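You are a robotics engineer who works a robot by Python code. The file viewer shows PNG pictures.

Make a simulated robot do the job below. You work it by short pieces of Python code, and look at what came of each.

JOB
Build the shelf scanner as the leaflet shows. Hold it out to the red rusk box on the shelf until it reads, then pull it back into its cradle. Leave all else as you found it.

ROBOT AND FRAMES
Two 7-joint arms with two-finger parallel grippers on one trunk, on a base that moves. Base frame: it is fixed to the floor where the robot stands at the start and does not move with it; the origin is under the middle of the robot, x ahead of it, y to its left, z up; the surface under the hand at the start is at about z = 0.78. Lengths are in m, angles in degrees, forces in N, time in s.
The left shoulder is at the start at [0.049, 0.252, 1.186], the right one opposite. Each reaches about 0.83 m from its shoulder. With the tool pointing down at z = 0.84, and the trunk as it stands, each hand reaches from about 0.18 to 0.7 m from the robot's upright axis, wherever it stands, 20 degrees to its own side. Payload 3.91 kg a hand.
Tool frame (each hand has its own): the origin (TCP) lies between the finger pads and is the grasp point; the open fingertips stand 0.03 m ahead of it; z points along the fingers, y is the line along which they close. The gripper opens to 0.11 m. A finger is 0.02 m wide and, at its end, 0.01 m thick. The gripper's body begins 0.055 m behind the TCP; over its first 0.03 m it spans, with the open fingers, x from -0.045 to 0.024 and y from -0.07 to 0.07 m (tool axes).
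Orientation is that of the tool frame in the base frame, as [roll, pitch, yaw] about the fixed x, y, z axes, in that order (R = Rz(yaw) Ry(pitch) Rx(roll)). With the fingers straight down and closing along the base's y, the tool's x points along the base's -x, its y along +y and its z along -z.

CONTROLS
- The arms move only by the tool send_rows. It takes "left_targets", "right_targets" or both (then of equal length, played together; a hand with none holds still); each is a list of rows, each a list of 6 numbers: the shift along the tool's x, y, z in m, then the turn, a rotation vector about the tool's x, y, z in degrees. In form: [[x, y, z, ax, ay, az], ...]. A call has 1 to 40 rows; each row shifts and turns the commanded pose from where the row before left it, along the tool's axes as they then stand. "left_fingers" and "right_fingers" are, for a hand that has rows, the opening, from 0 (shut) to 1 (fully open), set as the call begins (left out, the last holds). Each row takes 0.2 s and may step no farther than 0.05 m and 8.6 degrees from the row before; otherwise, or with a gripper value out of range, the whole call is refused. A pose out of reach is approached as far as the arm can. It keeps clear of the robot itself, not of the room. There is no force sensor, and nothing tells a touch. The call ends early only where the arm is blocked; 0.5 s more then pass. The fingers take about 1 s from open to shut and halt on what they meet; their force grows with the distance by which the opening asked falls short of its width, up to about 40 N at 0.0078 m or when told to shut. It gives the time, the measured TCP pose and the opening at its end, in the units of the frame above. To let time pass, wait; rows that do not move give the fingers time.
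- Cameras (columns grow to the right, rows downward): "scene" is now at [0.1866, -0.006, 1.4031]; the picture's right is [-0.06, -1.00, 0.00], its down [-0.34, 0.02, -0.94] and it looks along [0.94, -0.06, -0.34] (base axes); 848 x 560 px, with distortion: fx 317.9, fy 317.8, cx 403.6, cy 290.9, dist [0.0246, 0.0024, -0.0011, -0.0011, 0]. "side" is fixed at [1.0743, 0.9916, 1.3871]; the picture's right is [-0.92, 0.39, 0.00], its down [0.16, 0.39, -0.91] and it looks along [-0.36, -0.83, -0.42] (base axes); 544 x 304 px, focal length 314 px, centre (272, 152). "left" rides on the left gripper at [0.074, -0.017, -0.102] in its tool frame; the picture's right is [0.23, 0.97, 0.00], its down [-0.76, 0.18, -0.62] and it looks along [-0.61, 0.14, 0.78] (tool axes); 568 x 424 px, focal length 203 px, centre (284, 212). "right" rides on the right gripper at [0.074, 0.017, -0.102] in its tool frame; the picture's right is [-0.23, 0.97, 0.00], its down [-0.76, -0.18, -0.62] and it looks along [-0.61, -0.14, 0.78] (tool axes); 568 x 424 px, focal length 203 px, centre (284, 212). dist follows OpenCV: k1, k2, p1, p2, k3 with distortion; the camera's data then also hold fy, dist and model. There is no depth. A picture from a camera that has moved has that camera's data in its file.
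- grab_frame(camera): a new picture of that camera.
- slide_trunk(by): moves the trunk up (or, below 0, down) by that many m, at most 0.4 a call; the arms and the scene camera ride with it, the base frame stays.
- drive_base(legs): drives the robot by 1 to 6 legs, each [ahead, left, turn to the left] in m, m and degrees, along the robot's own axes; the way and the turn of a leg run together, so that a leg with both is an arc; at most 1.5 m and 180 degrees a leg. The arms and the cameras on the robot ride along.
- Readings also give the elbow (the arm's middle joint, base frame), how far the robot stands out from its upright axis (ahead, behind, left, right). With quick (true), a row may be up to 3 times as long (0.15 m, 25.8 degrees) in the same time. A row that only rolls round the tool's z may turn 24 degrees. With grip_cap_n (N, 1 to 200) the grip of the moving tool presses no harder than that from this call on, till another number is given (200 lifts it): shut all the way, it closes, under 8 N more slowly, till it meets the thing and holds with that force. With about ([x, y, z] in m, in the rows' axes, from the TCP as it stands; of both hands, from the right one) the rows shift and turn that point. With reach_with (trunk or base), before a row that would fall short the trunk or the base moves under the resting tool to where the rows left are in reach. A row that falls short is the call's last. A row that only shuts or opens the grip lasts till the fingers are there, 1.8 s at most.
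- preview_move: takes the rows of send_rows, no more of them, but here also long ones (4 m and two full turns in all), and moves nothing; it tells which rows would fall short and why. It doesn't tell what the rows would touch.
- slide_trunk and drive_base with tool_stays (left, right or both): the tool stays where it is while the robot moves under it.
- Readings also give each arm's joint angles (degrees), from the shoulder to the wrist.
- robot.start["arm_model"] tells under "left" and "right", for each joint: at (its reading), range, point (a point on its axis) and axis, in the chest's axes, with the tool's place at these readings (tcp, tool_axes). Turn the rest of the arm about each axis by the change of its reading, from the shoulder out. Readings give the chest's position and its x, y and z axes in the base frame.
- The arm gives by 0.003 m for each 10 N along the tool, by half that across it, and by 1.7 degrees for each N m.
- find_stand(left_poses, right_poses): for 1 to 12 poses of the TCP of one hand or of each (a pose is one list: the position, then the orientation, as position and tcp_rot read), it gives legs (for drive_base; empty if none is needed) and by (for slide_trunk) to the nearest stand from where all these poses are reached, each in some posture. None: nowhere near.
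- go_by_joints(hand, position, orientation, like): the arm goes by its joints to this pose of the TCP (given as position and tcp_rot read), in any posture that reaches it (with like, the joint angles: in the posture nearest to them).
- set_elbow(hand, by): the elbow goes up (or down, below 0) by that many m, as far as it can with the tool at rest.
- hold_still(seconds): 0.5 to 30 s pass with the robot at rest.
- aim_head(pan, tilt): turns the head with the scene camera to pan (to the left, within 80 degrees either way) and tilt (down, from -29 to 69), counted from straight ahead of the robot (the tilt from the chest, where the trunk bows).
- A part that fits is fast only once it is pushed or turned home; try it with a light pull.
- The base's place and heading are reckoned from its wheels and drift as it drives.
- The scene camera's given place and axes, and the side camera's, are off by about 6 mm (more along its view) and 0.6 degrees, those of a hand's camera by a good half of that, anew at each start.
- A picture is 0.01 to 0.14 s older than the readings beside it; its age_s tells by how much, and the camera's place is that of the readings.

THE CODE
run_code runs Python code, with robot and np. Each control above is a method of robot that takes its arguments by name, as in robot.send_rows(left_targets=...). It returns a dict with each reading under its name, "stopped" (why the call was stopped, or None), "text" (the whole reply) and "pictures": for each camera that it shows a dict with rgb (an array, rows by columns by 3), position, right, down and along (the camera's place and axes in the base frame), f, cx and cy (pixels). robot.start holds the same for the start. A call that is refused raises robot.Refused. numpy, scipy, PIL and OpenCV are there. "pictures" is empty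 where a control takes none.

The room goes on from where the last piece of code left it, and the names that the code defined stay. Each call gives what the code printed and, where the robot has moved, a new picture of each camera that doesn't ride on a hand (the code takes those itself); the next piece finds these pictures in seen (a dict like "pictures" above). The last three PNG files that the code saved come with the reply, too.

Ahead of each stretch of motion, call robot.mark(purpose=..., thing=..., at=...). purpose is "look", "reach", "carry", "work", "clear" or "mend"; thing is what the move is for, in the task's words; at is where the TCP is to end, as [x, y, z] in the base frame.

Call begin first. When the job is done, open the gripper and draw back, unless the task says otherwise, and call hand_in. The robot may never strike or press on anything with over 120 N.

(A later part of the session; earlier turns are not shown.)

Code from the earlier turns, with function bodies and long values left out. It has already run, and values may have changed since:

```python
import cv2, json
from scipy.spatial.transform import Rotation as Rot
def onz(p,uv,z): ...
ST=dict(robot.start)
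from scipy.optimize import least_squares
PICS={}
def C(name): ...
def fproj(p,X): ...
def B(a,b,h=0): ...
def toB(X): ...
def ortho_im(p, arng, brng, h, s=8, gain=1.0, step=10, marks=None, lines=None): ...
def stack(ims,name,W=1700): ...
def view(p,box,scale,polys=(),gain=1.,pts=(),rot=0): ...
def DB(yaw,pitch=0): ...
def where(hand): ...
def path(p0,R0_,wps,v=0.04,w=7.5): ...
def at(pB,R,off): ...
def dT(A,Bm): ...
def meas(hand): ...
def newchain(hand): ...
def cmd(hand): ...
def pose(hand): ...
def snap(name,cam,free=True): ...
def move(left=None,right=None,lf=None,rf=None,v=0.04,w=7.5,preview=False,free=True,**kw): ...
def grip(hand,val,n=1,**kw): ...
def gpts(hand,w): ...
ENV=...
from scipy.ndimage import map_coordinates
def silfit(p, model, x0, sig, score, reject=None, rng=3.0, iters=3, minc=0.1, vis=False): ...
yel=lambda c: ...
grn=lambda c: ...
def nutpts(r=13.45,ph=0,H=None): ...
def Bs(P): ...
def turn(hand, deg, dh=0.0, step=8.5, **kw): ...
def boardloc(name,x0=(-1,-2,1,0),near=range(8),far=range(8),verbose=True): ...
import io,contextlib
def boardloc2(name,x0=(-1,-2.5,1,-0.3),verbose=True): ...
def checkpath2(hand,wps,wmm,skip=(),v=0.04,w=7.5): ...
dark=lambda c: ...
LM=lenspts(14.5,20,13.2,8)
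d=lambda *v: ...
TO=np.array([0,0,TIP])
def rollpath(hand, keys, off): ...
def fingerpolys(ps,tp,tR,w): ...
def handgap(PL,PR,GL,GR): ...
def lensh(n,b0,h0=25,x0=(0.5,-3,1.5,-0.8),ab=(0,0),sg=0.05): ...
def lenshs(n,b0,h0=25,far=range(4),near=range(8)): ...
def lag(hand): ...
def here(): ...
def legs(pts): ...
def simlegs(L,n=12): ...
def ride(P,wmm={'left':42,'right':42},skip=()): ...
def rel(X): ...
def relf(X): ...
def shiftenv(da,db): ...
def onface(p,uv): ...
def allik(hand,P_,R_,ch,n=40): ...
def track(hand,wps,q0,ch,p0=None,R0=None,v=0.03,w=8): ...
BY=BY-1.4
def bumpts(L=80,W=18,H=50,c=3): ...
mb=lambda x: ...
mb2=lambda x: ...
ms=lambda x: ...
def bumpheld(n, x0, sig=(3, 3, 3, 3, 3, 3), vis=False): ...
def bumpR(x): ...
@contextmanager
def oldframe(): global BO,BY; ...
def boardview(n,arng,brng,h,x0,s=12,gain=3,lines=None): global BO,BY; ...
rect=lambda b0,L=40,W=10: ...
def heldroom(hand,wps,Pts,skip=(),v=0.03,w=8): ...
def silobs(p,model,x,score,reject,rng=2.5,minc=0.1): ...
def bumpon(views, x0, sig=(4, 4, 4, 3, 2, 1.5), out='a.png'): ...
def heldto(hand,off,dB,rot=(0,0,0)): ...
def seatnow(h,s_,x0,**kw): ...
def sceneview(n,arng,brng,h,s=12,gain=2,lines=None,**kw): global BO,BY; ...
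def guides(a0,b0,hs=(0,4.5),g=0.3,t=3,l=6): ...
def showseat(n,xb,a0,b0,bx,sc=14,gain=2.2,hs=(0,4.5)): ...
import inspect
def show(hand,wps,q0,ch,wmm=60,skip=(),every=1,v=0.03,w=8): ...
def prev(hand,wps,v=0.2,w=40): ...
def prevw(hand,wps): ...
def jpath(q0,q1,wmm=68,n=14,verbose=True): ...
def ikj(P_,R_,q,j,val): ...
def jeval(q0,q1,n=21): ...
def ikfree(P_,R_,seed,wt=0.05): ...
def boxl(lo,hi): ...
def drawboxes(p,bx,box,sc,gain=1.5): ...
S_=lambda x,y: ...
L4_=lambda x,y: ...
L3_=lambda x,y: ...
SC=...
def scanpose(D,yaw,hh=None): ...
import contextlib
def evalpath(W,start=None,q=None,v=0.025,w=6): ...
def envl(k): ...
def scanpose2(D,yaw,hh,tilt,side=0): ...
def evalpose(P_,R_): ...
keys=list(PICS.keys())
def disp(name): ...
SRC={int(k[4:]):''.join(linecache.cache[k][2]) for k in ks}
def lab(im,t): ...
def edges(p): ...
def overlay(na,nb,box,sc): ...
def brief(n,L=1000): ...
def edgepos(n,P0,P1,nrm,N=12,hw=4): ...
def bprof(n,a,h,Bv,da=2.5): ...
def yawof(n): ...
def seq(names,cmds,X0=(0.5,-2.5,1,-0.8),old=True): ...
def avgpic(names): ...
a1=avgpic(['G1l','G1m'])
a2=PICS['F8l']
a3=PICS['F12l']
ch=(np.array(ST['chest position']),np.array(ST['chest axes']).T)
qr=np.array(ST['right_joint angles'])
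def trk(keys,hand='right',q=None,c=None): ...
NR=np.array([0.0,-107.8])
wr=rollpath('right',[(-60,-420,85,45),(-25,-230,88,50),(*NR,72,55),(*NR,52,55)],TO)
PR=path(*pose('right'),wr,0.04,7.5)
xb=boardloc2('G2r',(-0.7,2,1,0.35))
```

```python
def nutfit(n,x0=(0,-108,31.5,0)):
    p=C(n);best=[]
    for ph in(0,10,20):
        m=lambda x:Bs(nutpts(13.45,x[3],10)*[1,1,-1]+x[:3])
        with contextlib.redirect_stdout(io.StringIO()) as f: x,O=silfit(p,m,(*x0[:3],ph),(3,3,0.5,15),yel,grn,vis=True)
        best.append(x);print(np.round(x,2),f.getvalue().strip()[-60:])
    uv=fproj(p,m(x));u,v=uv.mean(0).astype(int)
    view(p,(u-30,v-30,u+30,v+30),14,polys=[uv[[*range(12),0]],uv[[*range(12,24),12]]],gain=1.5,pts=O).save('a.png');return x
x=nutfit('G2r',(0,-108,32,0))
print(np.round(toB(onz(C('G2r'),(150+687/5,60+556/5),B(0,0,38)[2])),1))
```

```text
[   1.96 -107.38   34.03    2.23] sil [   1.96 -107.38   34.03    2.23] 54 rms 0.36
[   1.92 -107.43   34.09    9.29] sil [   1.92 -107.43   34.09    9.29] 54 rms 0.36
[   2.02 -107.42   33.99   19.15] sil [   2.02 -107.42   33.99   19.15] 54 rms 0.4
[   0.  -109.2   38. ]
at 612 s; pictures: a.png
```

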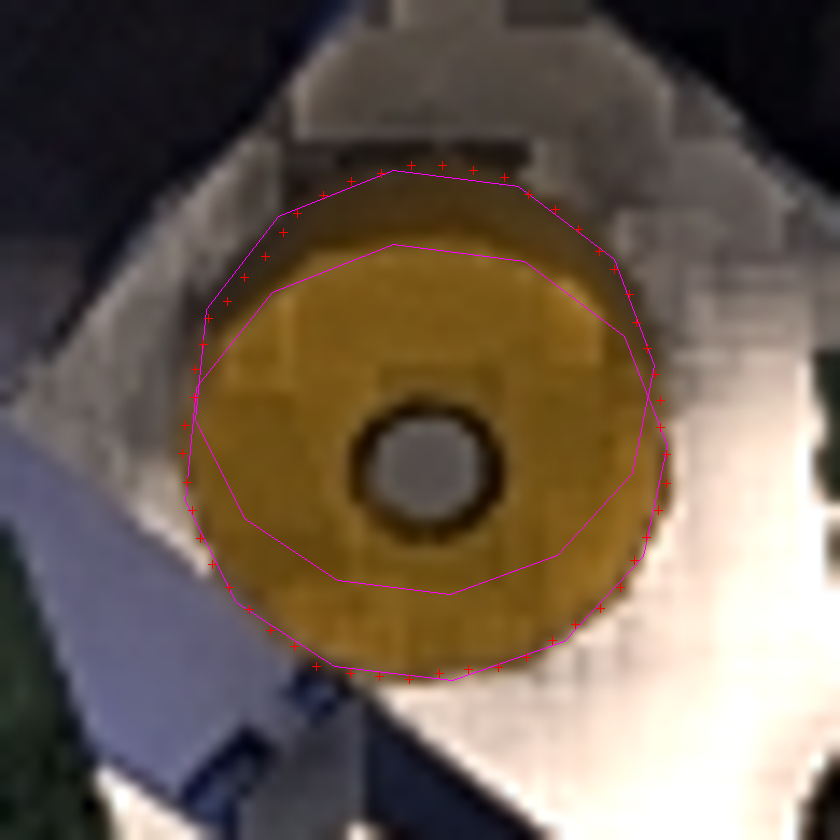

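```python
HELD=TO.copy()
r=move(right=[(at((0.3,-108.4,28.5),DB(55),TO),DB(55),0.012)])
snap('G3r','right');snap('G3l','left',False)
grip('right',0.0)
snap('G4r','right',False)
for k,dg in enumerate((15,15,15)):
    turn('right',-dg,0,step=5);snap('G5r%d'%k,'right',False);snap('G5l%d'%k,'left',False);print('   left twist',np.round(dT(cmd('left'),meas('left')),1))
stack([lab(view(C(n),(255,150,325,220),6,gain=2),n) for n in('G3r','G4r','G5r0','G5r1','G5r2')]+[view(C('G5l2'),(368,60,568,200),3,gain=1.5)],'a.png')
disp('G5l')
```

```text
t=613.3 right tip [   0.3 -108.4   28.6] [ 0.  0. 55.] meas-cmd [ 0.1 -0.3  1.3 -0.1  0.2 -0. ] w=37.8 q [108, -9, -89, 87, -93, 92, -142]
t=613.8 right grip w=24.9 meas-cmd [-0.1 -1.   0.4 -0.1 -0.3  0. ] None
t=614.9 right tip [   0.3 -108.4   28.6] [ 0.  0. 40.] meas-cmd [ 1.5 -0.   0.5 -0.3 -0.1  0.9] w=24.2 q [108, -9, -89, 87, -93, 92, -127]
   left twist [ 0.5 -0.4  0.8 -0.1 -0.3 -0.3]
t=615.8 right tip [   0.3 -108.4   28.6] [ 0.  0. 25.] meas-cmd [-0.3 -1.3  1.  -0.1 -0.2  0.7] w=25.7 q [108, -9, -89, 87, -93, 92, -112]
   left twist [ 0.4 -0.3  0.7 -0.  -0.2 -0.2]
t=616.7 right tip [   0.3 -108.4   28.6] [ 0.  0. 10.] meas-cmd [ 0.1 -1.3  0.5 -0.2 -0.1  0. ] w=25.3 q [108, -9, -88, 87, -94, 92, -97]
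   left twist [ 0.1 -0.4  0.5 -0.  -0.2 -0.2]
G5l display mean [4. 3. 5.] max [6. 6. 8.]
at 617 s; pictures: scene, side, a.png
```

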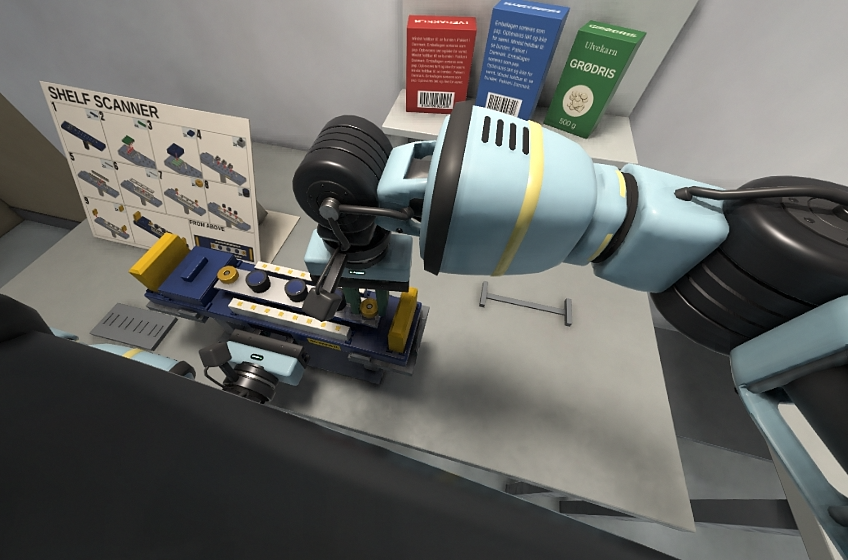

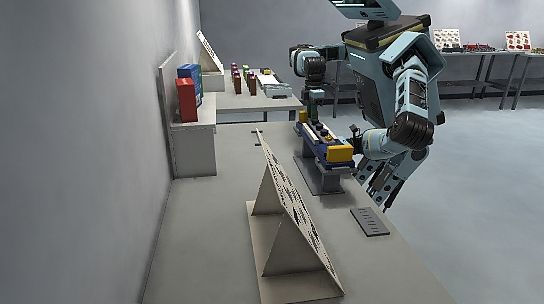

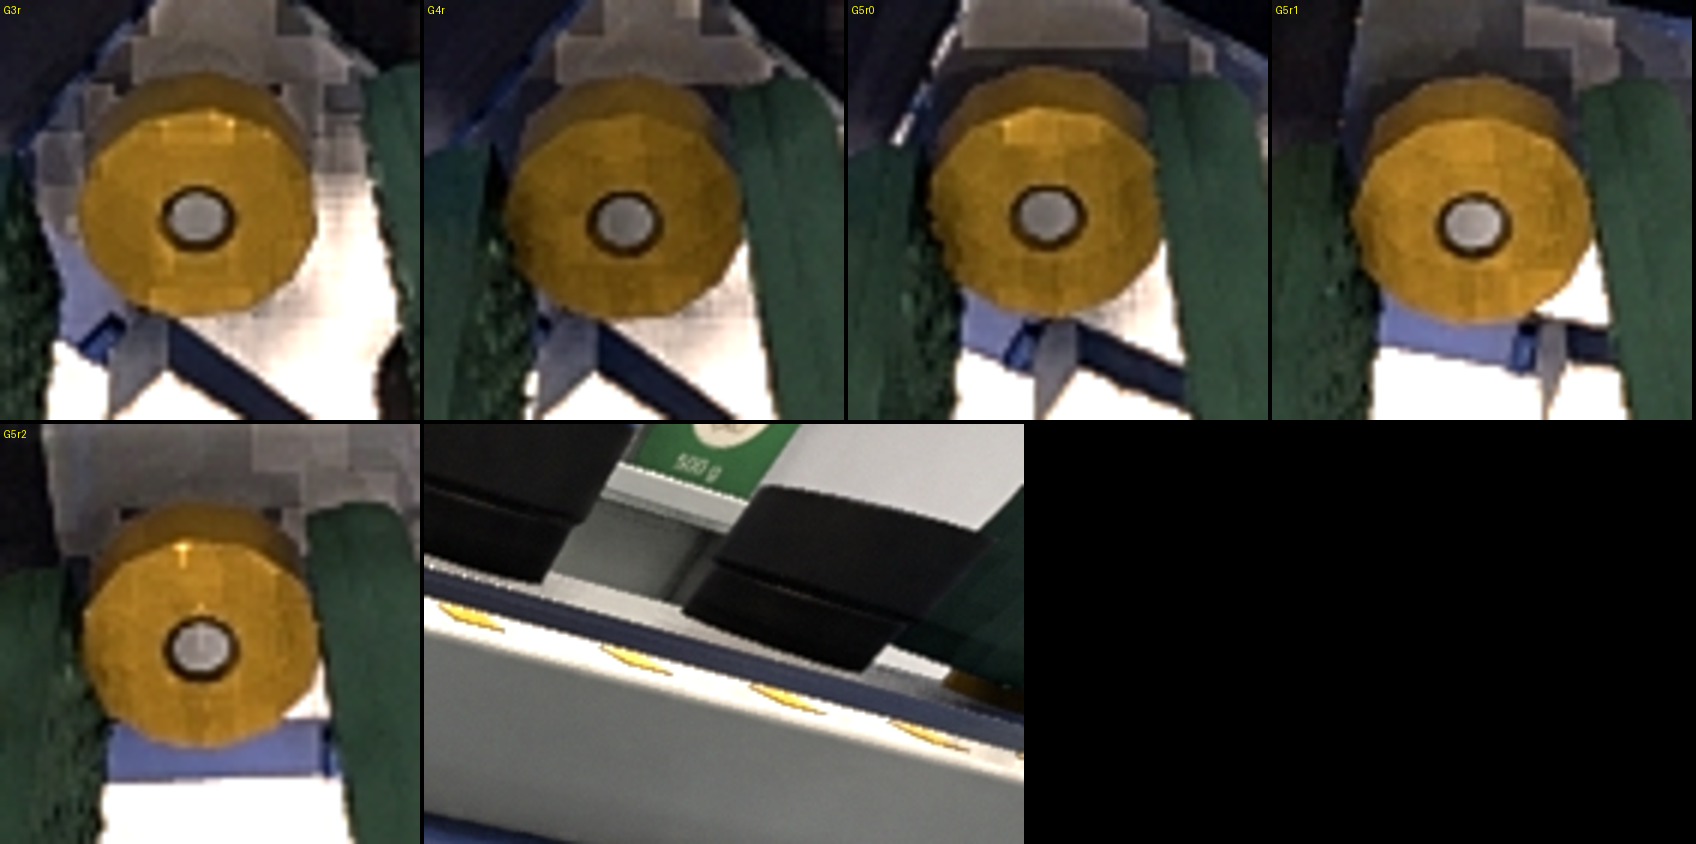

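```python
res_={}
for n in('F4l','F5l','F3l'):
    p=C(n);o=[]
    for b0 in(60,0,-60):
        try:
            with contextlib.redirect_stdout(io.StringIO()) as f: x=silfit(p,lambda x:Bs(LM+[x[0],x[1]+b0,x[2]]),(0,0.5,22),(3,3,3),dark,grn,minc=0.25,rng=2.5)
            o.append(x);print(n,b0,f.getvalue().strip())
        except Exception as e: print(n,b0,e)
    if len(o)==3: print('   second difference',np.round(o[0]-2*o[1]+o[2],2))
```

```text
F4l 60 sil [ 6.57 -0.14 23.93] 69 rms 0.42
F4l 0 sil [ 6.54 -3.03 24.13] 68 rms 0.41
F4l -60 sil [ 6.74 -4.63 24.26] 67 rms 0.4
   second difference [ 0.22  1.28 -0.08]
F5l 60 sil [-0.36  0.34 24.32] 113 rms 0.55
F5l 0 sil [-0.23 -0.64 23.22] 55 rms 0.6
F5l -60 sil [-0.46 -0.15 23.2 ] 55 rms 0.74
   second difference [-0.36  1.47  1.08]
F3l 60 sil [12.12 -8.08 23.72] 55 rms 0.37
F3l 0 sil [ 7.51 -7.69 23.53] 53 rms 0.4
F3l -60 sil [ 15.78 -16.55  23.74] 56 rms 0.37
   second difference [12.87 -9.24  0.4 ]
at 617 s; pictures: none, as the robot has not moved
```

```python
def sideedges(p,c,r,hs,img=None,rng=3.5):
    # azimuths (board frame) of the two tangent rays of an upright cylinder
    cam=toB(np.array(p['position']));im=(p['rgb'] if img is None else img).astype(np.float32);g=((im/255)**1.0).sum(2).astype(np.float32);out=[]
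    v=np.array(c)-cam[:2];D=np.linalg.norm(v);az=np.arctan2(v[1],v[0]);ha=np.arcsin(r/D)
    for sg in(1,-1):
        es=[]
        for h in hs:
            t=np.linspace(-1,1,41)*rng/200;A=az+sg*(ha+t);L=np.sqrt(D*D-r*r)
            uv=fproj(p,Bs(np.c_[cam[0]+L*np.cos(A),cam[1]+L*np.sin(A),np.full(41,h)]))
            if uv.min()<1 or uv[:,0].max()>566: continue
            pr=map_coordinates(g,[uv[:,1]-.5,uv[:,0]-.5],order=3);gr=np.gradient(pr)
            if pr[-6:].mean()-pr[:6].mean()<40/255: continue
            k=np.argmax(gr);w=np.clip(gr-0.5*gr[k],0,None)*(np.abs(np.arange(41)-k)<9);es.append((w*A).sum()/w.sum())
        out.append(np.median(es) if es else np.nan)
    return cam,out
for n,img in(('F4l',None),('F5l',None),('F6l',None),('F6l','F8l'),('F6l','F12l'),('G1l',None),('F3l',None)):
    p=C(n);s=[];bb=[]
    for b0 in(60,0,-60):
        for r,hs in((14.5,np.arange(33,41)),(13.2,np.arange(24.5,29,0.5))):
            c=np.array([0.,b0+(2 if n[0]=='G' else 0)])
            for it in range(2):
                cam,(a1,a2)=sideedges(p,c,r,hs,None if img is None else PICS[img]['rgb'])
                if np.isnan(a1+a2): break
                m=(a1+a2)/2;c=np.array([0,cam[1]-cam[0]*np.tan(m)])
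            rr=np.linalg.norm(c-cam[:2])*np.sin((a1-a2)/2);s.append('%.2f(r%.2f)'%(c[1]-b0,rr));bb.append(c[1] if not np.isnan(rr) else np.nan)
    print(n,img,s,'2nd diff %.2f %.2f'%(bb[0]-2*bb[2]+bb[4],bb[1]-2*bb[3]+bb[5]))
```

```text
F4l None ['-0.70(r14.68)', '-0.67(r13.62)', '-1.62(r14.71)', '-1.61(r13.73)', '-1.21(r14.72)', '-1.18(r13.70)'] 2nd diff 1.33 1.35
F5l None ['0.38(r14.89)', '0.39(r13.93)', '-0.88(r14.98)', '-0.83(r13.98)', '-0.55(r14.88)', '-0.57(r13.87)'] 2nd diff 1.60 1.48
F6l None ['-1.02(r14.78)', '-1.05(r13.79)', '-1.84(r14.90)', '-1.85(r13.85)', '-1.22(r14.77)', '-1.26(r13.77)'] 2nd diff 1.45 1.39
F6l F8l ['-1.00(r14.80)', '-1.02(r13.80)', '-1.75(r14.87)', '0.00(rnan)', '-1.18(r14.76)', '-1.20(r13.78)'] 2nd diff 1.33 nan
F6l F12l ['-1.14(r14.65)', '-1.11(r13.72)', '-1.71(r14.70)', '-1.61(r13.80)', '-0.80(r14.74)', '-0.95(r13.72)'] 2nd diff 1.47 1.17
G1l None ['2.15(r14.88)', '2.09(r13.90)', '1.01(r14.93)', '1.00(r13.94)', '1.88(r14.79)', '1.68(r13.74)'] 2nd diff 2.02 1.77
F3l None ['-1.29(r14.54)', '-1.31(r13.40)', '-1.81(r14.54)', '-1.80(r13.51)', '-0.95(r14.44)', '-0.95(r13.44)'] 2nd diff 1.38 1.35
at 617 s; pictures: none, as the robot has not moved
```

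```python
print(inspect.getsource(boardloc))
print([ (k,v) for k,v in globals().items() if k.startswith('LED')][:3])
def sideedges2(p,c,r,hs,score,rng=3.5):
    cam=toB(np.array(p['position']));g=score(p['rgb'].astype(np.float32)).astype(np.float32);out=[]
    v=np.array(c)-cam[:2];D=np.linalg.norm(v);az=np.arctan2(v[1],v[0]);ha=np.arcsin(r/D)
    for sg in(1,-1):
        es=[]
        for h in hs:
            t=np.linspace(-1,1,41)*rng/200;A=az+sg*(ha+t);L=np.sqrt(D*D-r*r)
            uv=fproj(p,Bs(np.c_[cam[0]+L*np.cos(A),cam[1]+L*np.sin(A),np.full(41,h)]))
            if uv.min()<1 or uv[:,0].max()>566: continue
            pr=map_coordinates(g,[uv[:,1]-.5,uv[:,0]-.5],order=3);gr=np.gradient(pr)
            k=np.argmax(gr);w=np.clip(gr-0.5*gr[k],0,None)*(np.abs(np.arange(41)-k)<9);es.append((w*A).sum()/w.sum())
        out.append(np.median(es) if es else np.nan)
    return cam,out
blue=lambda c:c[...,2]
for n in('F4l','F3l'):
    p=C(n);s=[]
    for b0 in(110,-110):
        for r,hs in((8.7,np.arange(23,26,0.5)),(13.2,np.arange(28.5,35,0.5))):
            c=np.array([0.,b0-1])
            for it in range(2):
                cam,(a1,a2)=sideedges2(p,c,r,hs,blue);m=(a1+a2)/2;c=np.array([0,cam[1]-cam[0]*np.tan(m)])
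            s.append('%.2f(r%.2f)'%(c[1]-b0,np.linalg.norm(c-cam[:2])*np.sin((a1-a2)/2)))
    print(n,s)
# top views: lens and nut centres from the scene and right cameras
def ring(r,h,c): t=np.linspace(0,2*np.pi,40);return np.c_[c[0]+r*np.cos(t),c[1]+r*np.sin(t),np.full(40,h)]
with oldframe():
    stack([lab(ortho_im(C(n),(-26,26),(b0-26,b0+26),h,s=10,gain=2.5,step=5),n) for n,b0,h in(('Lm7',0,5),('Ln1',0,5),('Ln2',0,5),('Ln1',0,16),('Ln2',0,16),('Rm4',0,16),('Lb3',0,16),('Lb3',60,16),('Rm4',60,16))],'a.png')
```

```text
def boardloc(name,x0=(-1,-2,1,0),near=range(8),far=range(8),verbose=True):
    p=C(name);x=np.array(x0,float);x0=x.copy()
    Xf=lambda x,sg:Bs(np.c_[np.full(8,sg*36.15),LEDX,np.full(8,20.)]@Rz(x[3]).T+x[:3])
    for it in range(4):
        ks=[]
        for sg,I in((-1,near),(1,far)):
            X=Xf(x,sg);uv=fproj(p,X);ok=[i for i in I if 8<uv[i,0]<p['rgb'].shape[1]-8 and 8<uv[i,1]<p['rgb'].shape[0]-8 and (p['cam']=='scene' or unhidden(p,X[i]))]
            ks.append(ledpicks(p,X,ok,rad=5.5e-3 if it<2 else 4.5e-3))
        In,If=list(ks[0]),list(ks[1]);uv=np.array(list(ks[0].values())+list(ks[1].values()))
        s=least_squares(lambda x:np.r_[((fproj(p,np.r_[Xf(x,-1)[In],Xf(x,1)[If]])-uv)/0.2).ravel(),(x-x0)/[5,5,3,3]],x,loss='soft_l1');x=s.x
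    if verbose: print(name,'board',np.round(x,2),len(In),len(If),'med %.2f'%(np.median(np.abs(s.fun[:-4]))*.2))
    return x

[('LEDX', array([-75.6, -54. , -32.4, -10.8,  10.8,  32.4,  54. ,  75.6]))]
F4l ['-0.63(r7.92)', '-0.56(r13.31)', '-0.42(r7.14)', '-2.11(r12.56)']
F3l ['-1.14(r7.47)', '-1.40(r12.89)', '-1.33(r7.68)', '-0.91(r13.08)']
at 617 s; pictures: a.png
```

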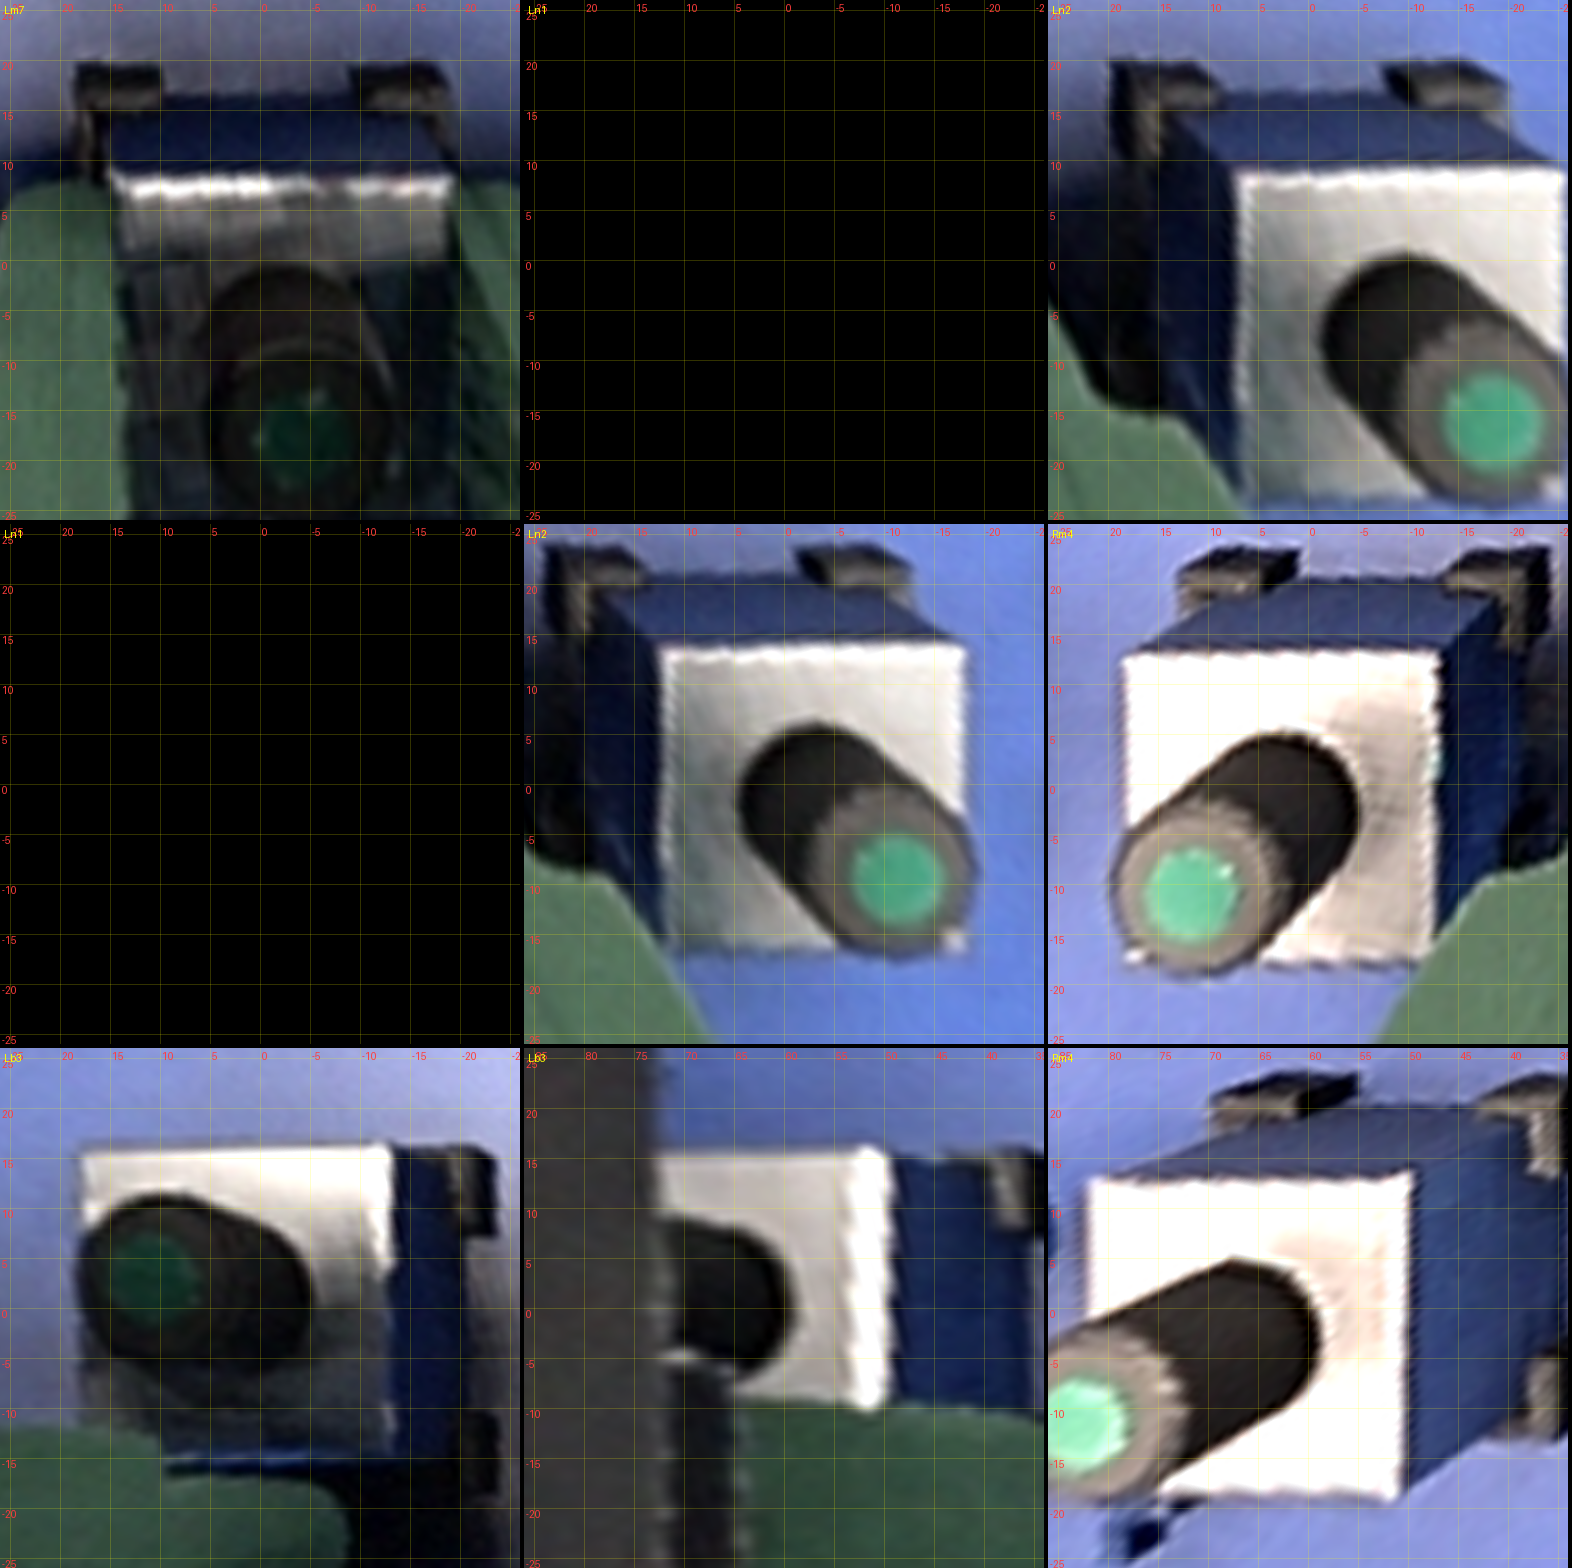

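```python
def glass(n,b0,h=30.):
    p=C(n);A=np.arange(-9,9.01,0.2);aa,bb=np.meshgrid(A,A,indexing='ij');c=np.array([0.,b0-1.5])
    for it in range(4):
        uv=(fproj(p,Bs(np.c_[aa.ravel()+c[0],bb.ravel()+c[1],np.full(aa.size,h)]))-.5).reshape(aa.shape+(2,)).astype(np.float32)
        if uv.min()<2 or uv[...,0].max()>p['rgb'].shape[1]-2 or uv[...,1].max()>p['rgb'].shape[0]-2: return None
        im=cv2.remap(p['rgb'].astype(np.float32),uv[...,0],uv[...,1],cv2.INTER_CUBIC)
        s=(im[...,1]-im[...,0])/(im[...,1]+im[...,0]+12);s=s*(np.hypot(aa,bb)<7.5)*(im[...,2]>im[...,0])*(im[...,1]>im[...,2]*0.95)
        if s.max()<0.08: return None
        w=np.clip(s/np.percentile(s[s>0.03],70)-0.3,0,0.4);c=c+[(w*aa).sum()/w.sum(),(w*bb).sum()/w.sum()]
    ar=(w>0.2).sum()*0.04
    return np.r_[c,ar] if 45<ar<90 else None
j0=keys.index('Ln3p');j1=keys.index('Le7')
with oldframe():
    for n in keys[j0:j1]:
        if PICS[n]['cam']=='side': continue
        try: g=[glass(n,b) for b in(60,0,-60)]
        except Exception as e: continue
        if sum(x is not None for x in g)==3: print(n,'2nd diff a,b',np.round((g[0]-2*g[1]+g[2])[:2],2),'L-R',np.round(g[0][1]-g[2][1],2),'areas',[int(x[2]) for x in g])
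```

```text
Rm3 2nd diff a,b [-6.38  5.81] L-R 121.04 areas [48, 45, 58]
Rm4 2nd diff a,b [-3.79  2.14] L-R 124.44 areas [51, 45, 53]
Rm5p 2nd diff a,b [-0.45  1.94] L-R 124.69 areas [49, 46, 47]
S20 2nd diff a,b [-0.61  1.9 ] L-R 120.53 areas [55, 50, 48]
S21 2nd diff a,b [0.92 1.52] L-R 120.25 areas [55, 50, 46]
Lu7 2nd diff a,b [0.51 1.75] L-R 121.81 areas [50, 52, 58]
Lu8 2nd diff a,b [0.45 1.69] L-R 121.27 areas [47, 49, 54]
at 617 s; pictures: none, as the robot has not moved
```

```python
def nutphase(n,c0,h):
    p=C(n);c=np.array(c0,float);th=np.radians(np.arange(0,360,2.));rs=np.arange(10,16.5,0.1)
    im=p['rgb'].astype(np.float32)
    for it in range(3):
        X=np.stack([c[0]+rs[None]*np.cos(th)[:,None],c[1]+rs[None]*np.sin(th)[:,None],np.full((len(th),len(rs)),h)],-1)
        uv=(fproj(p,Bs(X.reshape(-1,3)))-.5).reshape(len(th),len(rs),2).astype(np.float32)
        s=cv2.remap(im,uv[...,0],uv[...,1],cv2.INTER_CUBIC);g=np.log(s+10)
        gr=np.linalg.norm(np.gradient(cv2.GaussianBlur(g,(0,0),1.0),axis=1),axis=2);k=gr[:,8:-8].argmax(1)+8;r=rs[k]
        A=np.c_[np.ones_like(th),np.cos(th),np.sin(th),np.cos(2*th),np.sin(2*th),np.cos(12*th),np.sin(12*th)]
        s_=least_squares(lambda x:(A@x-r)/0.12,np.r_[13.2,np.zeros(6)],loss='cauchy');x=s_.x;c+=x[1:3]
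    return np.degrees(np.arctan2(x[6],x[5]))/12%30,np.hypot(x[5],x[6]),x[0],c
def ctr(n,h):
    tp,tR=C(n)['tcp'];return toB(tp+tR@TO)[:2]
for n in('G2r','G3r','G4r','G5r0','G5r1','G5r2'):
    ph,am,r,c=nutphase(n,(0.3,-108.5),37.5);print(n,'phase %.1f amp %.2f r %.2f'%(ph,am,r),np.round(c,1),'hand %.1f'%((yawof(n)-BY)%360))
with oldframe():
    for n in('Rk4b','Rk5a','Rk5b','Rk5c','Rk5d','Rk5e','Rk5f'):
        ph,am,r,c=nutphase(n,ctr(n,37),37.5);y=(yawof(n)-BY)%360;print(n,'phase %.1f amp %.2f r %.2f'%(ph,am,r),np.round(c,1),'hand %.1f'%y,'rel %.1f'%((ph-y)%30))
stack([lab(ortho_im(C(n),(-18,18),(-126.5,-90.5),37.5,s=15,gain=2,step=0),n) for n in('G2r','G3r','G4r','G5r0','G5r1','G5r2')],'a.png')
```

```text
G2r phase 6.1 amp 0.19 r 13.12 [   0.5 -108.8] hand 145.0
G3r phase 6.8 amp 0.14 r 13.15 [  -0.2 -109.6] hand 145.0
G4r phase 6.0 amp 0.18 r 13.37 [   0.1 -110. ] hand 145.0
G5r0 phase 3.6 amp 0.18 r 13.22 [   0.7 -109.5] hand 130.9
G5r1 phase 4.6 amp 0.13 r 13.18 [  -0.1 -109.9] hand 115.7
G5r2 phase 6.5 amp 0.15 r 13.10 [  -0.3 -110. ] hand 100.0
Rk4b phase 3.4 amp 0.17 r 13.29 [   0.3 -113.7] hand 100.1 rel 23.3
Rk5a phase 2.4 amp 0.14 r 13.39 [   0.5 -114.3] hand 10.1 rel 22.3
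Rk5b phase 22.7 amp 0.09 r 13.48 [  -1.  -114.2] hand 330.3 rel 22.5
Rk5c phase 21.8 amp 0.11 r 13.27 [  -1.  -113.9] hand 300.4 rel 21.4
Rk5d phase 4.2 amp 0.10 r 13.15 [  -0.3 -112.8] hand 280.4 rel 23.8
Rk5e phase 23.6 amp 0.13 r 13.01 [  -1.  -114.3] hand 240.8 rel 22.8
Rk5f phase 7.4 amp 0.03 r 13.01 [  -1.5 -113.2] hand 221.2 rel 26.2
at 617 s; pictures: a.png
```

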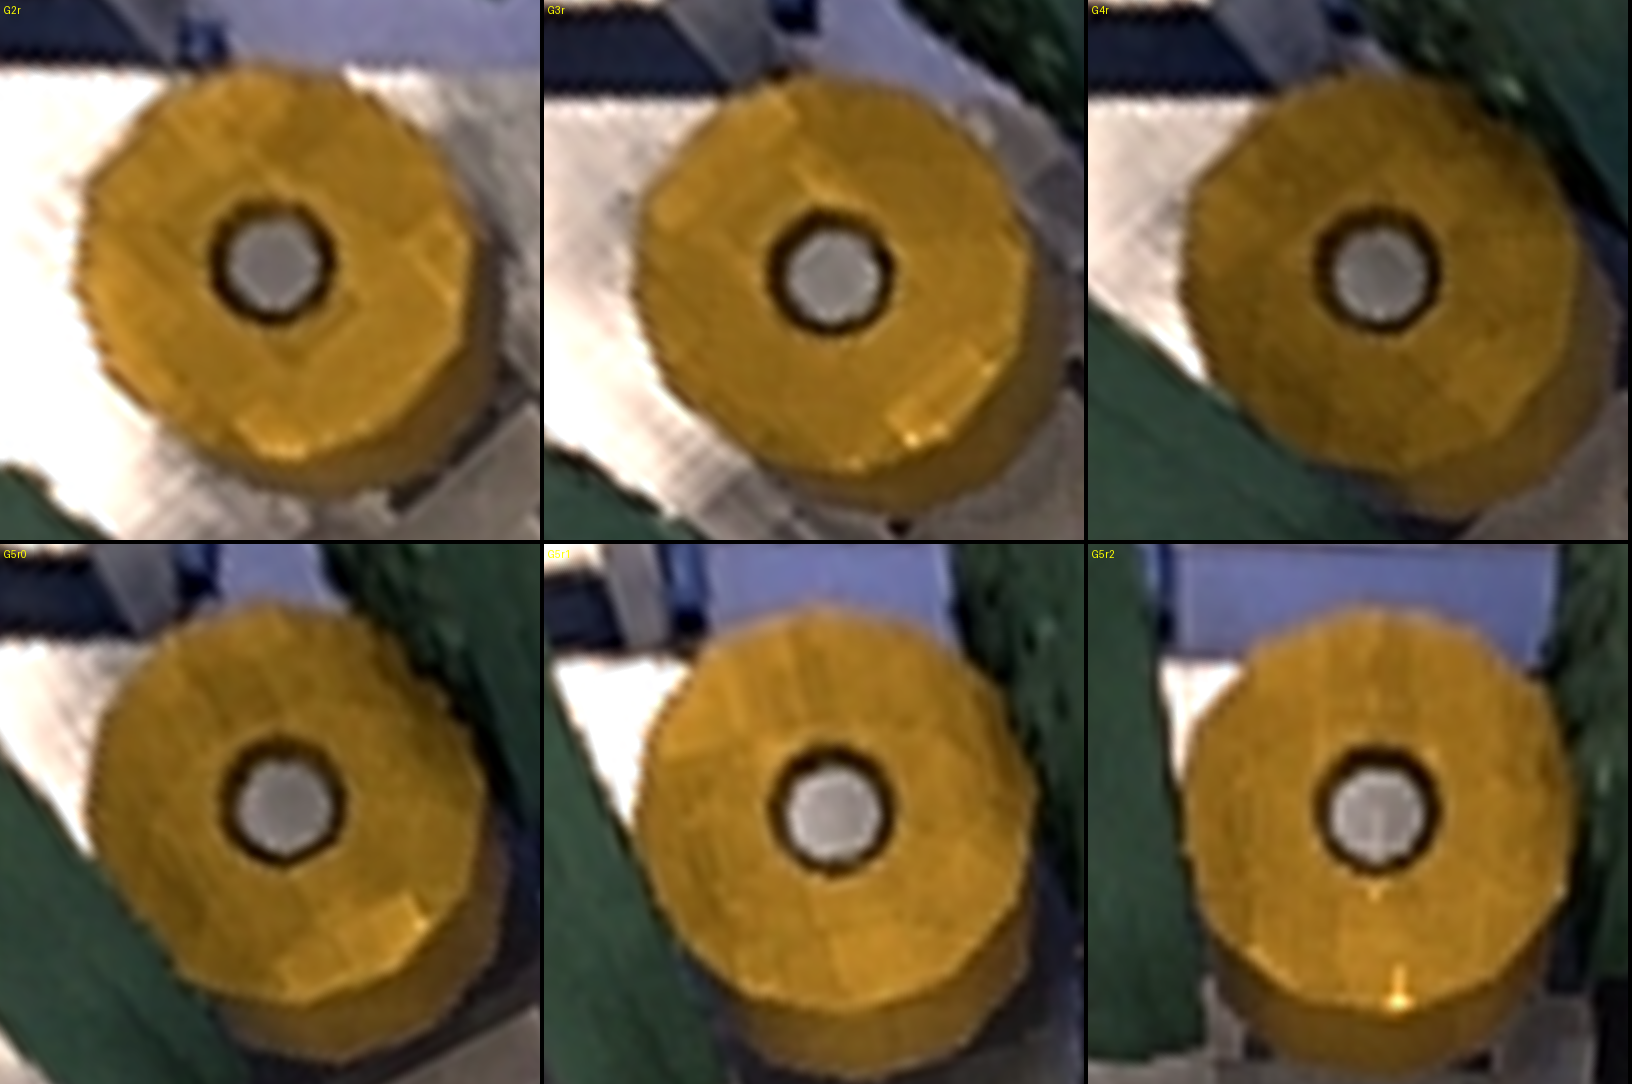

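```python
stack([view(PICS['F2l'],(130,55,230,135),8,gain=1.3),view(PICS['F2l'],(200,15,275,85),9,gain=1.3),view(PICS['F2l'],(125,5,205,70),9,gain=1.3),view(PICS['F2l'],(55,50,135,115),9,gain=1.3)],'a.png')
```

```text
at 617 s; pictures: a.png
```

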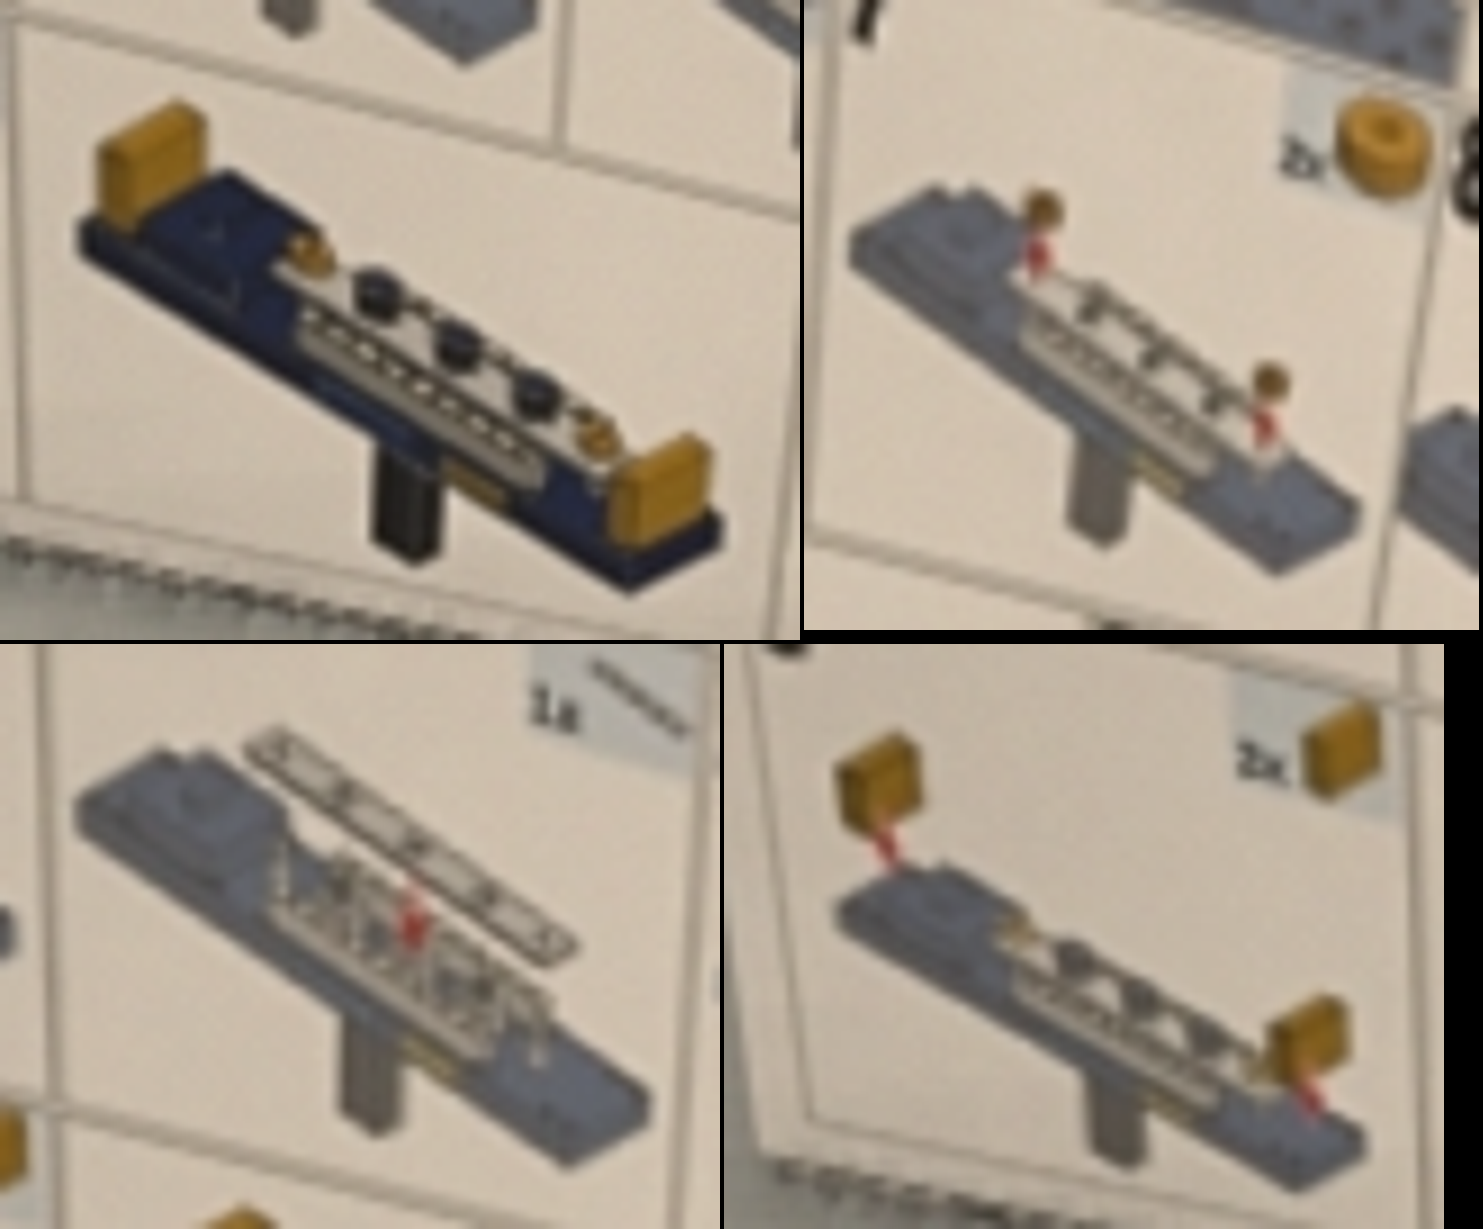

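```python
ch=(np.array(ST['chest position']),np.array(ST['chest axes']).T)
for b in(2,62,112,169):
    print(b,[np.round(q).astype(int).tolist() for q in allik('right',at((0,b,32),DB(55),TO),DB(55),ch,25)][:4],robot.find_stand(right_poses=[np.r_[at((0,b,32),DB(55),TO),Rot.from_matrix(DB(55)).as_euler('xyz',degrees=True)].tolist()])['text'][:160])
LR=np.array([0.0,-58.8])
robot.mark(purpose='mend',thing='lens (try whether it is home)',at=at((*LR,32.5),DB(55),TO).tolist())
grip('right',0.35)
wr=rollpath('right',[(0.3,-108.4,28.6,10),(0.3,-106,54,15),(0,-75,58,45),(*LR,52,55)],TO)
checkpath2('right',wr,38.5,skip=('nutR',),v=0.025)
r=move(right=wr,v=0.025,w=8.4)
snap('G6r','right');snap('G6l','left',False)
x=silfit(C('G6r'),lambda x:Bs(LM+[x[0],x[1],x[2]]),(0,-58.5,23.3),(3,3,0.3),dark,grn,minc=0.25,rng=2.5)
p=C('G6r');uv=fproj(p,Bs(LM+x));view(p,(200,100,370,240),7,polys=[uv[[*range(k,k+24),k]] for k in(0,24,48)],gain=1.8).save('a.png')
```

```text
2 [] legs: [[0.075, 0.075, 0.0]]
by: 0.0
62 [] legs: [[0.0, 0.15, 0.0]]
by: 0.0
112 [] legs: [[0.0, 0.225, 0.0]]
by: 0.0
169 [] legs: [[0.0, 0.3, 0.0]]
by: 0.0
t=617.6 right grip w=38.3 meas-cmd [-0.3 -0.1  1.4  0.2  0.1 -0.1] None
least room 2.0 lensR tip row 0 of 8 [2, 7, 11, 11, 12, 13, 11, 7]
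t=619.4 right tip [ -0.  -58.8  52. ] [ 0.  0. 55.] meas-cmd [-1.  -6.2  2.4 -0.2  0.  -4.4] w=38.3 q [111, -17, -87, 77, -91, 93, -139]
sil [  1.2  -57.41  23.71] 30 rms 0.94
at 619 s; pictures: scene, side, a.png
```

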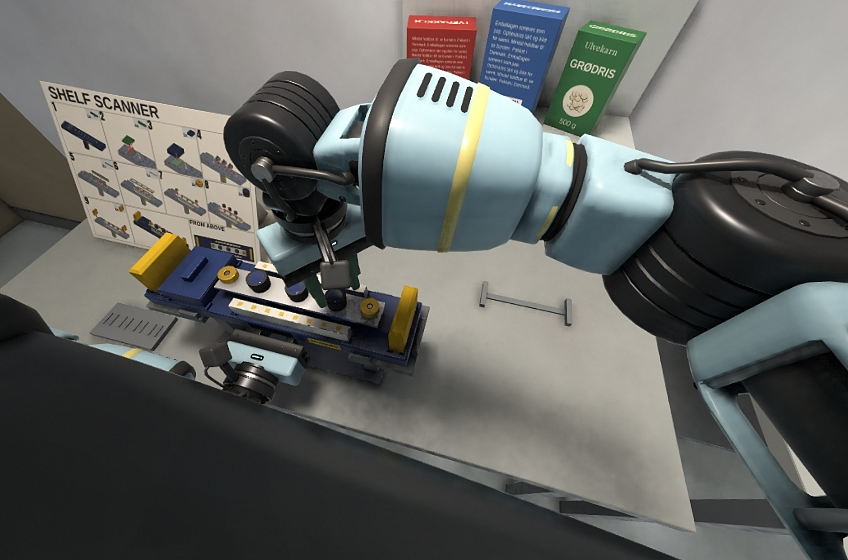

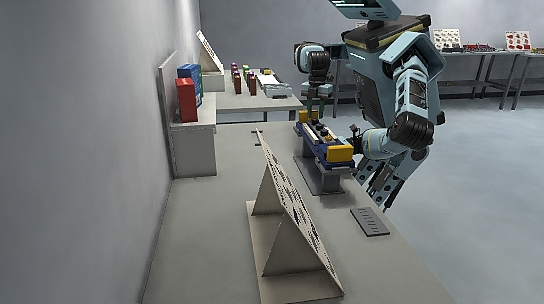

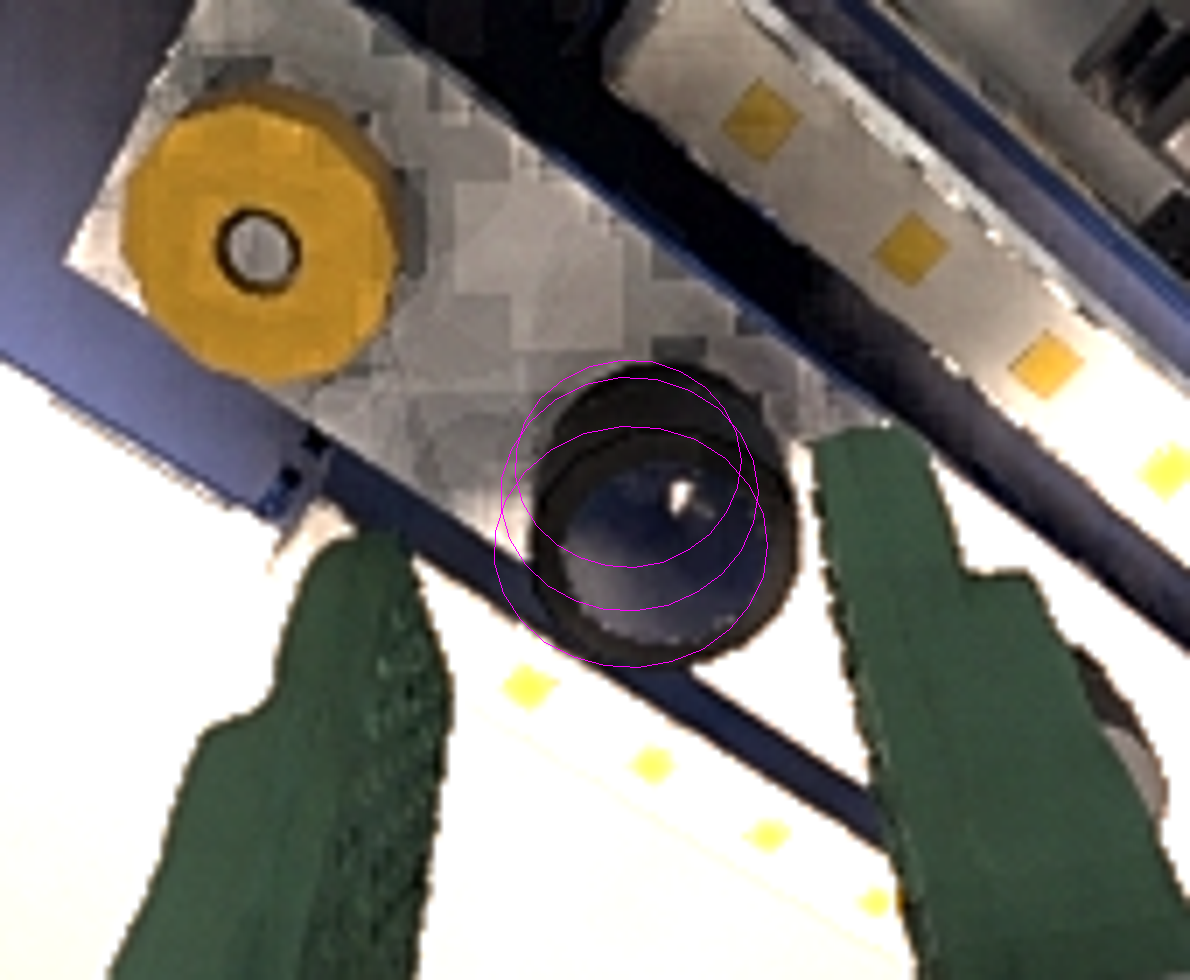

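```python
print(r['text'][:1200])
newchain('right');print(where('right'))
with oldframe():
    for n in('S2','S20','S40','Sn18'): print(n,np.round(toB(np.array(PICS[n]['position']))))
print('now',np.round(toB(np.array(PICS['G2']['position']))),here())
```

```text
clock: 619.4
left_position: [0.4875, 0.0383, 0.89]
left_tcp_rot: [154.6, -89.9, 11.2]
left_grip_width: 0.0338
left_joint angles: [64.9, 62.0, -114.8, 131.0, -64.5, -94.1, -64.2]
left_elbow: [0.3753, 0.3411, 1.0485]
right_position: [0.4666, -0.0569, 1.0127]
right_tcp_rot: [-179.9, -0.2, -144.2]
right_grip_width: 0.0383
right_joint angles: [110.8, -16.9, -86.7, 77.0, -91.1, 93.4, -139.2]
right_elbow: [0.3659, -0.3481, 1.1865]
right hand out of reach, approached as far as the arm can: row 8 (row 8: the arm would meet the robot's body; short by 0.008 m and 5.0 degrees)
right joints allow a turn about the tool's z of: [310.0, -30.0]
trunk travel left (down, up): [-0.445, 0.07]
robot x, y, heading: [0.0615, -0.1222, -17.3]
stands out: [0.432, 0.28, 0.604, 0.32]
chest position: [0.0908, -0.1292, 1.1942]
chest axes: [[0.8896, -0.2778, -0.3627], [0.2979, 0.9546, -0.0004], [0.3463, -0.1077, 0.9319]]
head pan, tilt: [18.1, 56.0]
(array([ -1. , -65.2,  54.4]), array([-0.1,  0.2, 50.6]))
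S2 [-193. -110.  417.]
S20 [-189. -110.  411.]
S40 [-152. -203.  411.]
Sn18 [-152. -203.  411.]
now [-217. -214.  419.] [-375.6816 -231.8935   -2.4776]
at 619 s; pictures: none, as the robot has not moved
```

```python
ch=(np.array(ST['chest position']),np.array(ST['chest axes']).T)
q0=np.array(ST['left_joint angles']);pl,Rl=pose('left')
for k in SC:
    c,hf,R=ENV[k];ENV[k]=(np.array(c,float)+[-0.5,2.0,0],hf,R)
ENV['handle']=(np.array([-0.5,33,-73.5]),np.array([17.5,17.5,47.5]),np.eye(3))
WL=[(pl+d(-95,0,0),Rl),(B(-125,140,-35),DB(180,-88)),(B(-125,255,0),DB(180,-75)),(B(-95,300,75),DB(180,-52)),(B(-35,255,120),DB(180,-22)),(B(-1,175,100),DB(180,-2)),(B(-1,169.5,80),DB(180))]
o=show('left',[(pl,Rl)]+WL,q0,ch,wmm=55,v=0.035,w=8)
```

```text
0 [ -5.  33. -41.] [63, 62, -112, 131, -65, -93, -65] e0.0 el [-194.  297.  116.] clr 3 board finger (80, 'cradleL2')
1 [-37.  33. -41.] [57, 63, -112, 133, -70, -95, -66] e0.0 el [-211.  300.  110.] clr 3 board finger (105, 'cradleL2')
2 [-68.  33. -41.] [51, 64, -111, 135, -76, -97, -68] e0.0 el [-228.  303.  103.] clr 4 board tip (129, 'cradleL2')
3 [-95.  38. -40.] [45, 65, -110, 135, -81, -99, -68] e0.0 el [-246.  308.  103.] clr 16 board tip (150, 'cradleL2')
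4 [-106.   60.  -39.] [42, 70, -109, 136, -83, -97, -64] e0.0 el [-262.  320.  122.] clr 27 board tip (166, 'cradleL2')
5 [-112.   86.  -38.] [40, 75, -108, 135, -84, -95, -59] e0.0 el [-275.  333.  148.] clr 33 cradleL2 tip (177, 'cradleL2')
6 [-119.  113.  -36.] [38, 80, -107, 135, -86, -94, -54] e0.0 el [-286.  342.  174.] clr 26 cradleL2 tip (186, 'cradleL2')
7 [-124.  140.  -34.] [37, 85, -107, 134, -86, -92, -48] e0.0 el [-295.  349.  202.] clr 31 cradleL tip (194, 'cradleL2')
8 [-125.  169.  -26.] [36, 92, -106, 134, -85, -88, -42] e0.0 el [-305.  353.  238.] clr 31 cradleL tip (204, 'cradleL2')
9 [-125.  197.  -18.] [36, 99, -104, 134, -84, -83, -36] e0.0 el [-314.  353.  277.] clr 31 cradleL2 tip (207, 'cradleL2')
10 [-125.  226.   -9.] [35, 105, -102, 134, -84, -78, -30] e0.0 el [-322.  349.  313.] clr 32 cradleL2 tip (209, 'cradleL')
11 [-123.  252.    3.] [34, 112, -99, 134, -83, -71, -24] e0.0 el [-328.  341.  350.] clr 35 cradleL tip (210, 'cradleL')
12 [-115.  270.   25.] [32, 121, -93, 136, -80, -61, -18] e0.0 el [-332.  322.  399.] clr 40 guides tip (212, 'bumpL')
13 [-105.  285.   50.] [30, 130, -86, 137, -79, -49, -10] e0.0 el [-331.  294.  448.] clr 35 bumpL tip (208, 'bumpL')
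14 [-94. 295.  72.] [29, 138, -79, 137, -79, -37, 0] e0.0 el [-329.  265.  484.] clr 34 bumpL tip (209, 'bumpL')
15 [-80. 289.  86.] [30, 142, -71, 137, -79, -23, 6] e0.0 el [-335.  247.  502.] clr 28 bumpL tip (205, 'bumpL')
16 [-65. 277.  97.] [36, 142, -63, 137, -77, -4, 11] e0.0 el [-356.  246.  500.] clr 23 bumpL tip (202, 'bumpL')
17 [-50. 266. 109.] [39, 140, -54, 135, -73, 13, 12] e0.0 el [-363.  254.  491.] clr 27 bumpL tip (204, 'bumpL')
18 [-36. 252. 116.] [38, 137, -44, 132, -70, 27, 15] e0.0 el [-349.  263.  484.] clr 34 bumpL tip (207, 'bumpL')
19 [-24. 228. 113.] [32, 134, -33, 131, -69, 36, 21] e0.0 el [-320.  270.  479.] clr 34 bumpL tip (204, 'bumpL')
20 [-12. 202. 107.] [23, 132, -22, 129, -67, 44, 26] e0.0 el [-283.  274.  472.] clr 25 bumpL tip (200, 'bumpL')
21 [ -3. 179.  97.] [14, 131, -12, 126, -65, 50, 29] e0.0 el [-248.  274.  464.] clr 16 bumpL tip (195, 'bumpL')
22 [ -1. 170.  80.] [8, 129, -7, 125, -67, 52, 32] e0.0 el [-226.  277.  452.] clr 7 bumpL tip (180, 'bumpL')
at 619 s; pictures: none, as the robot has not moved
```

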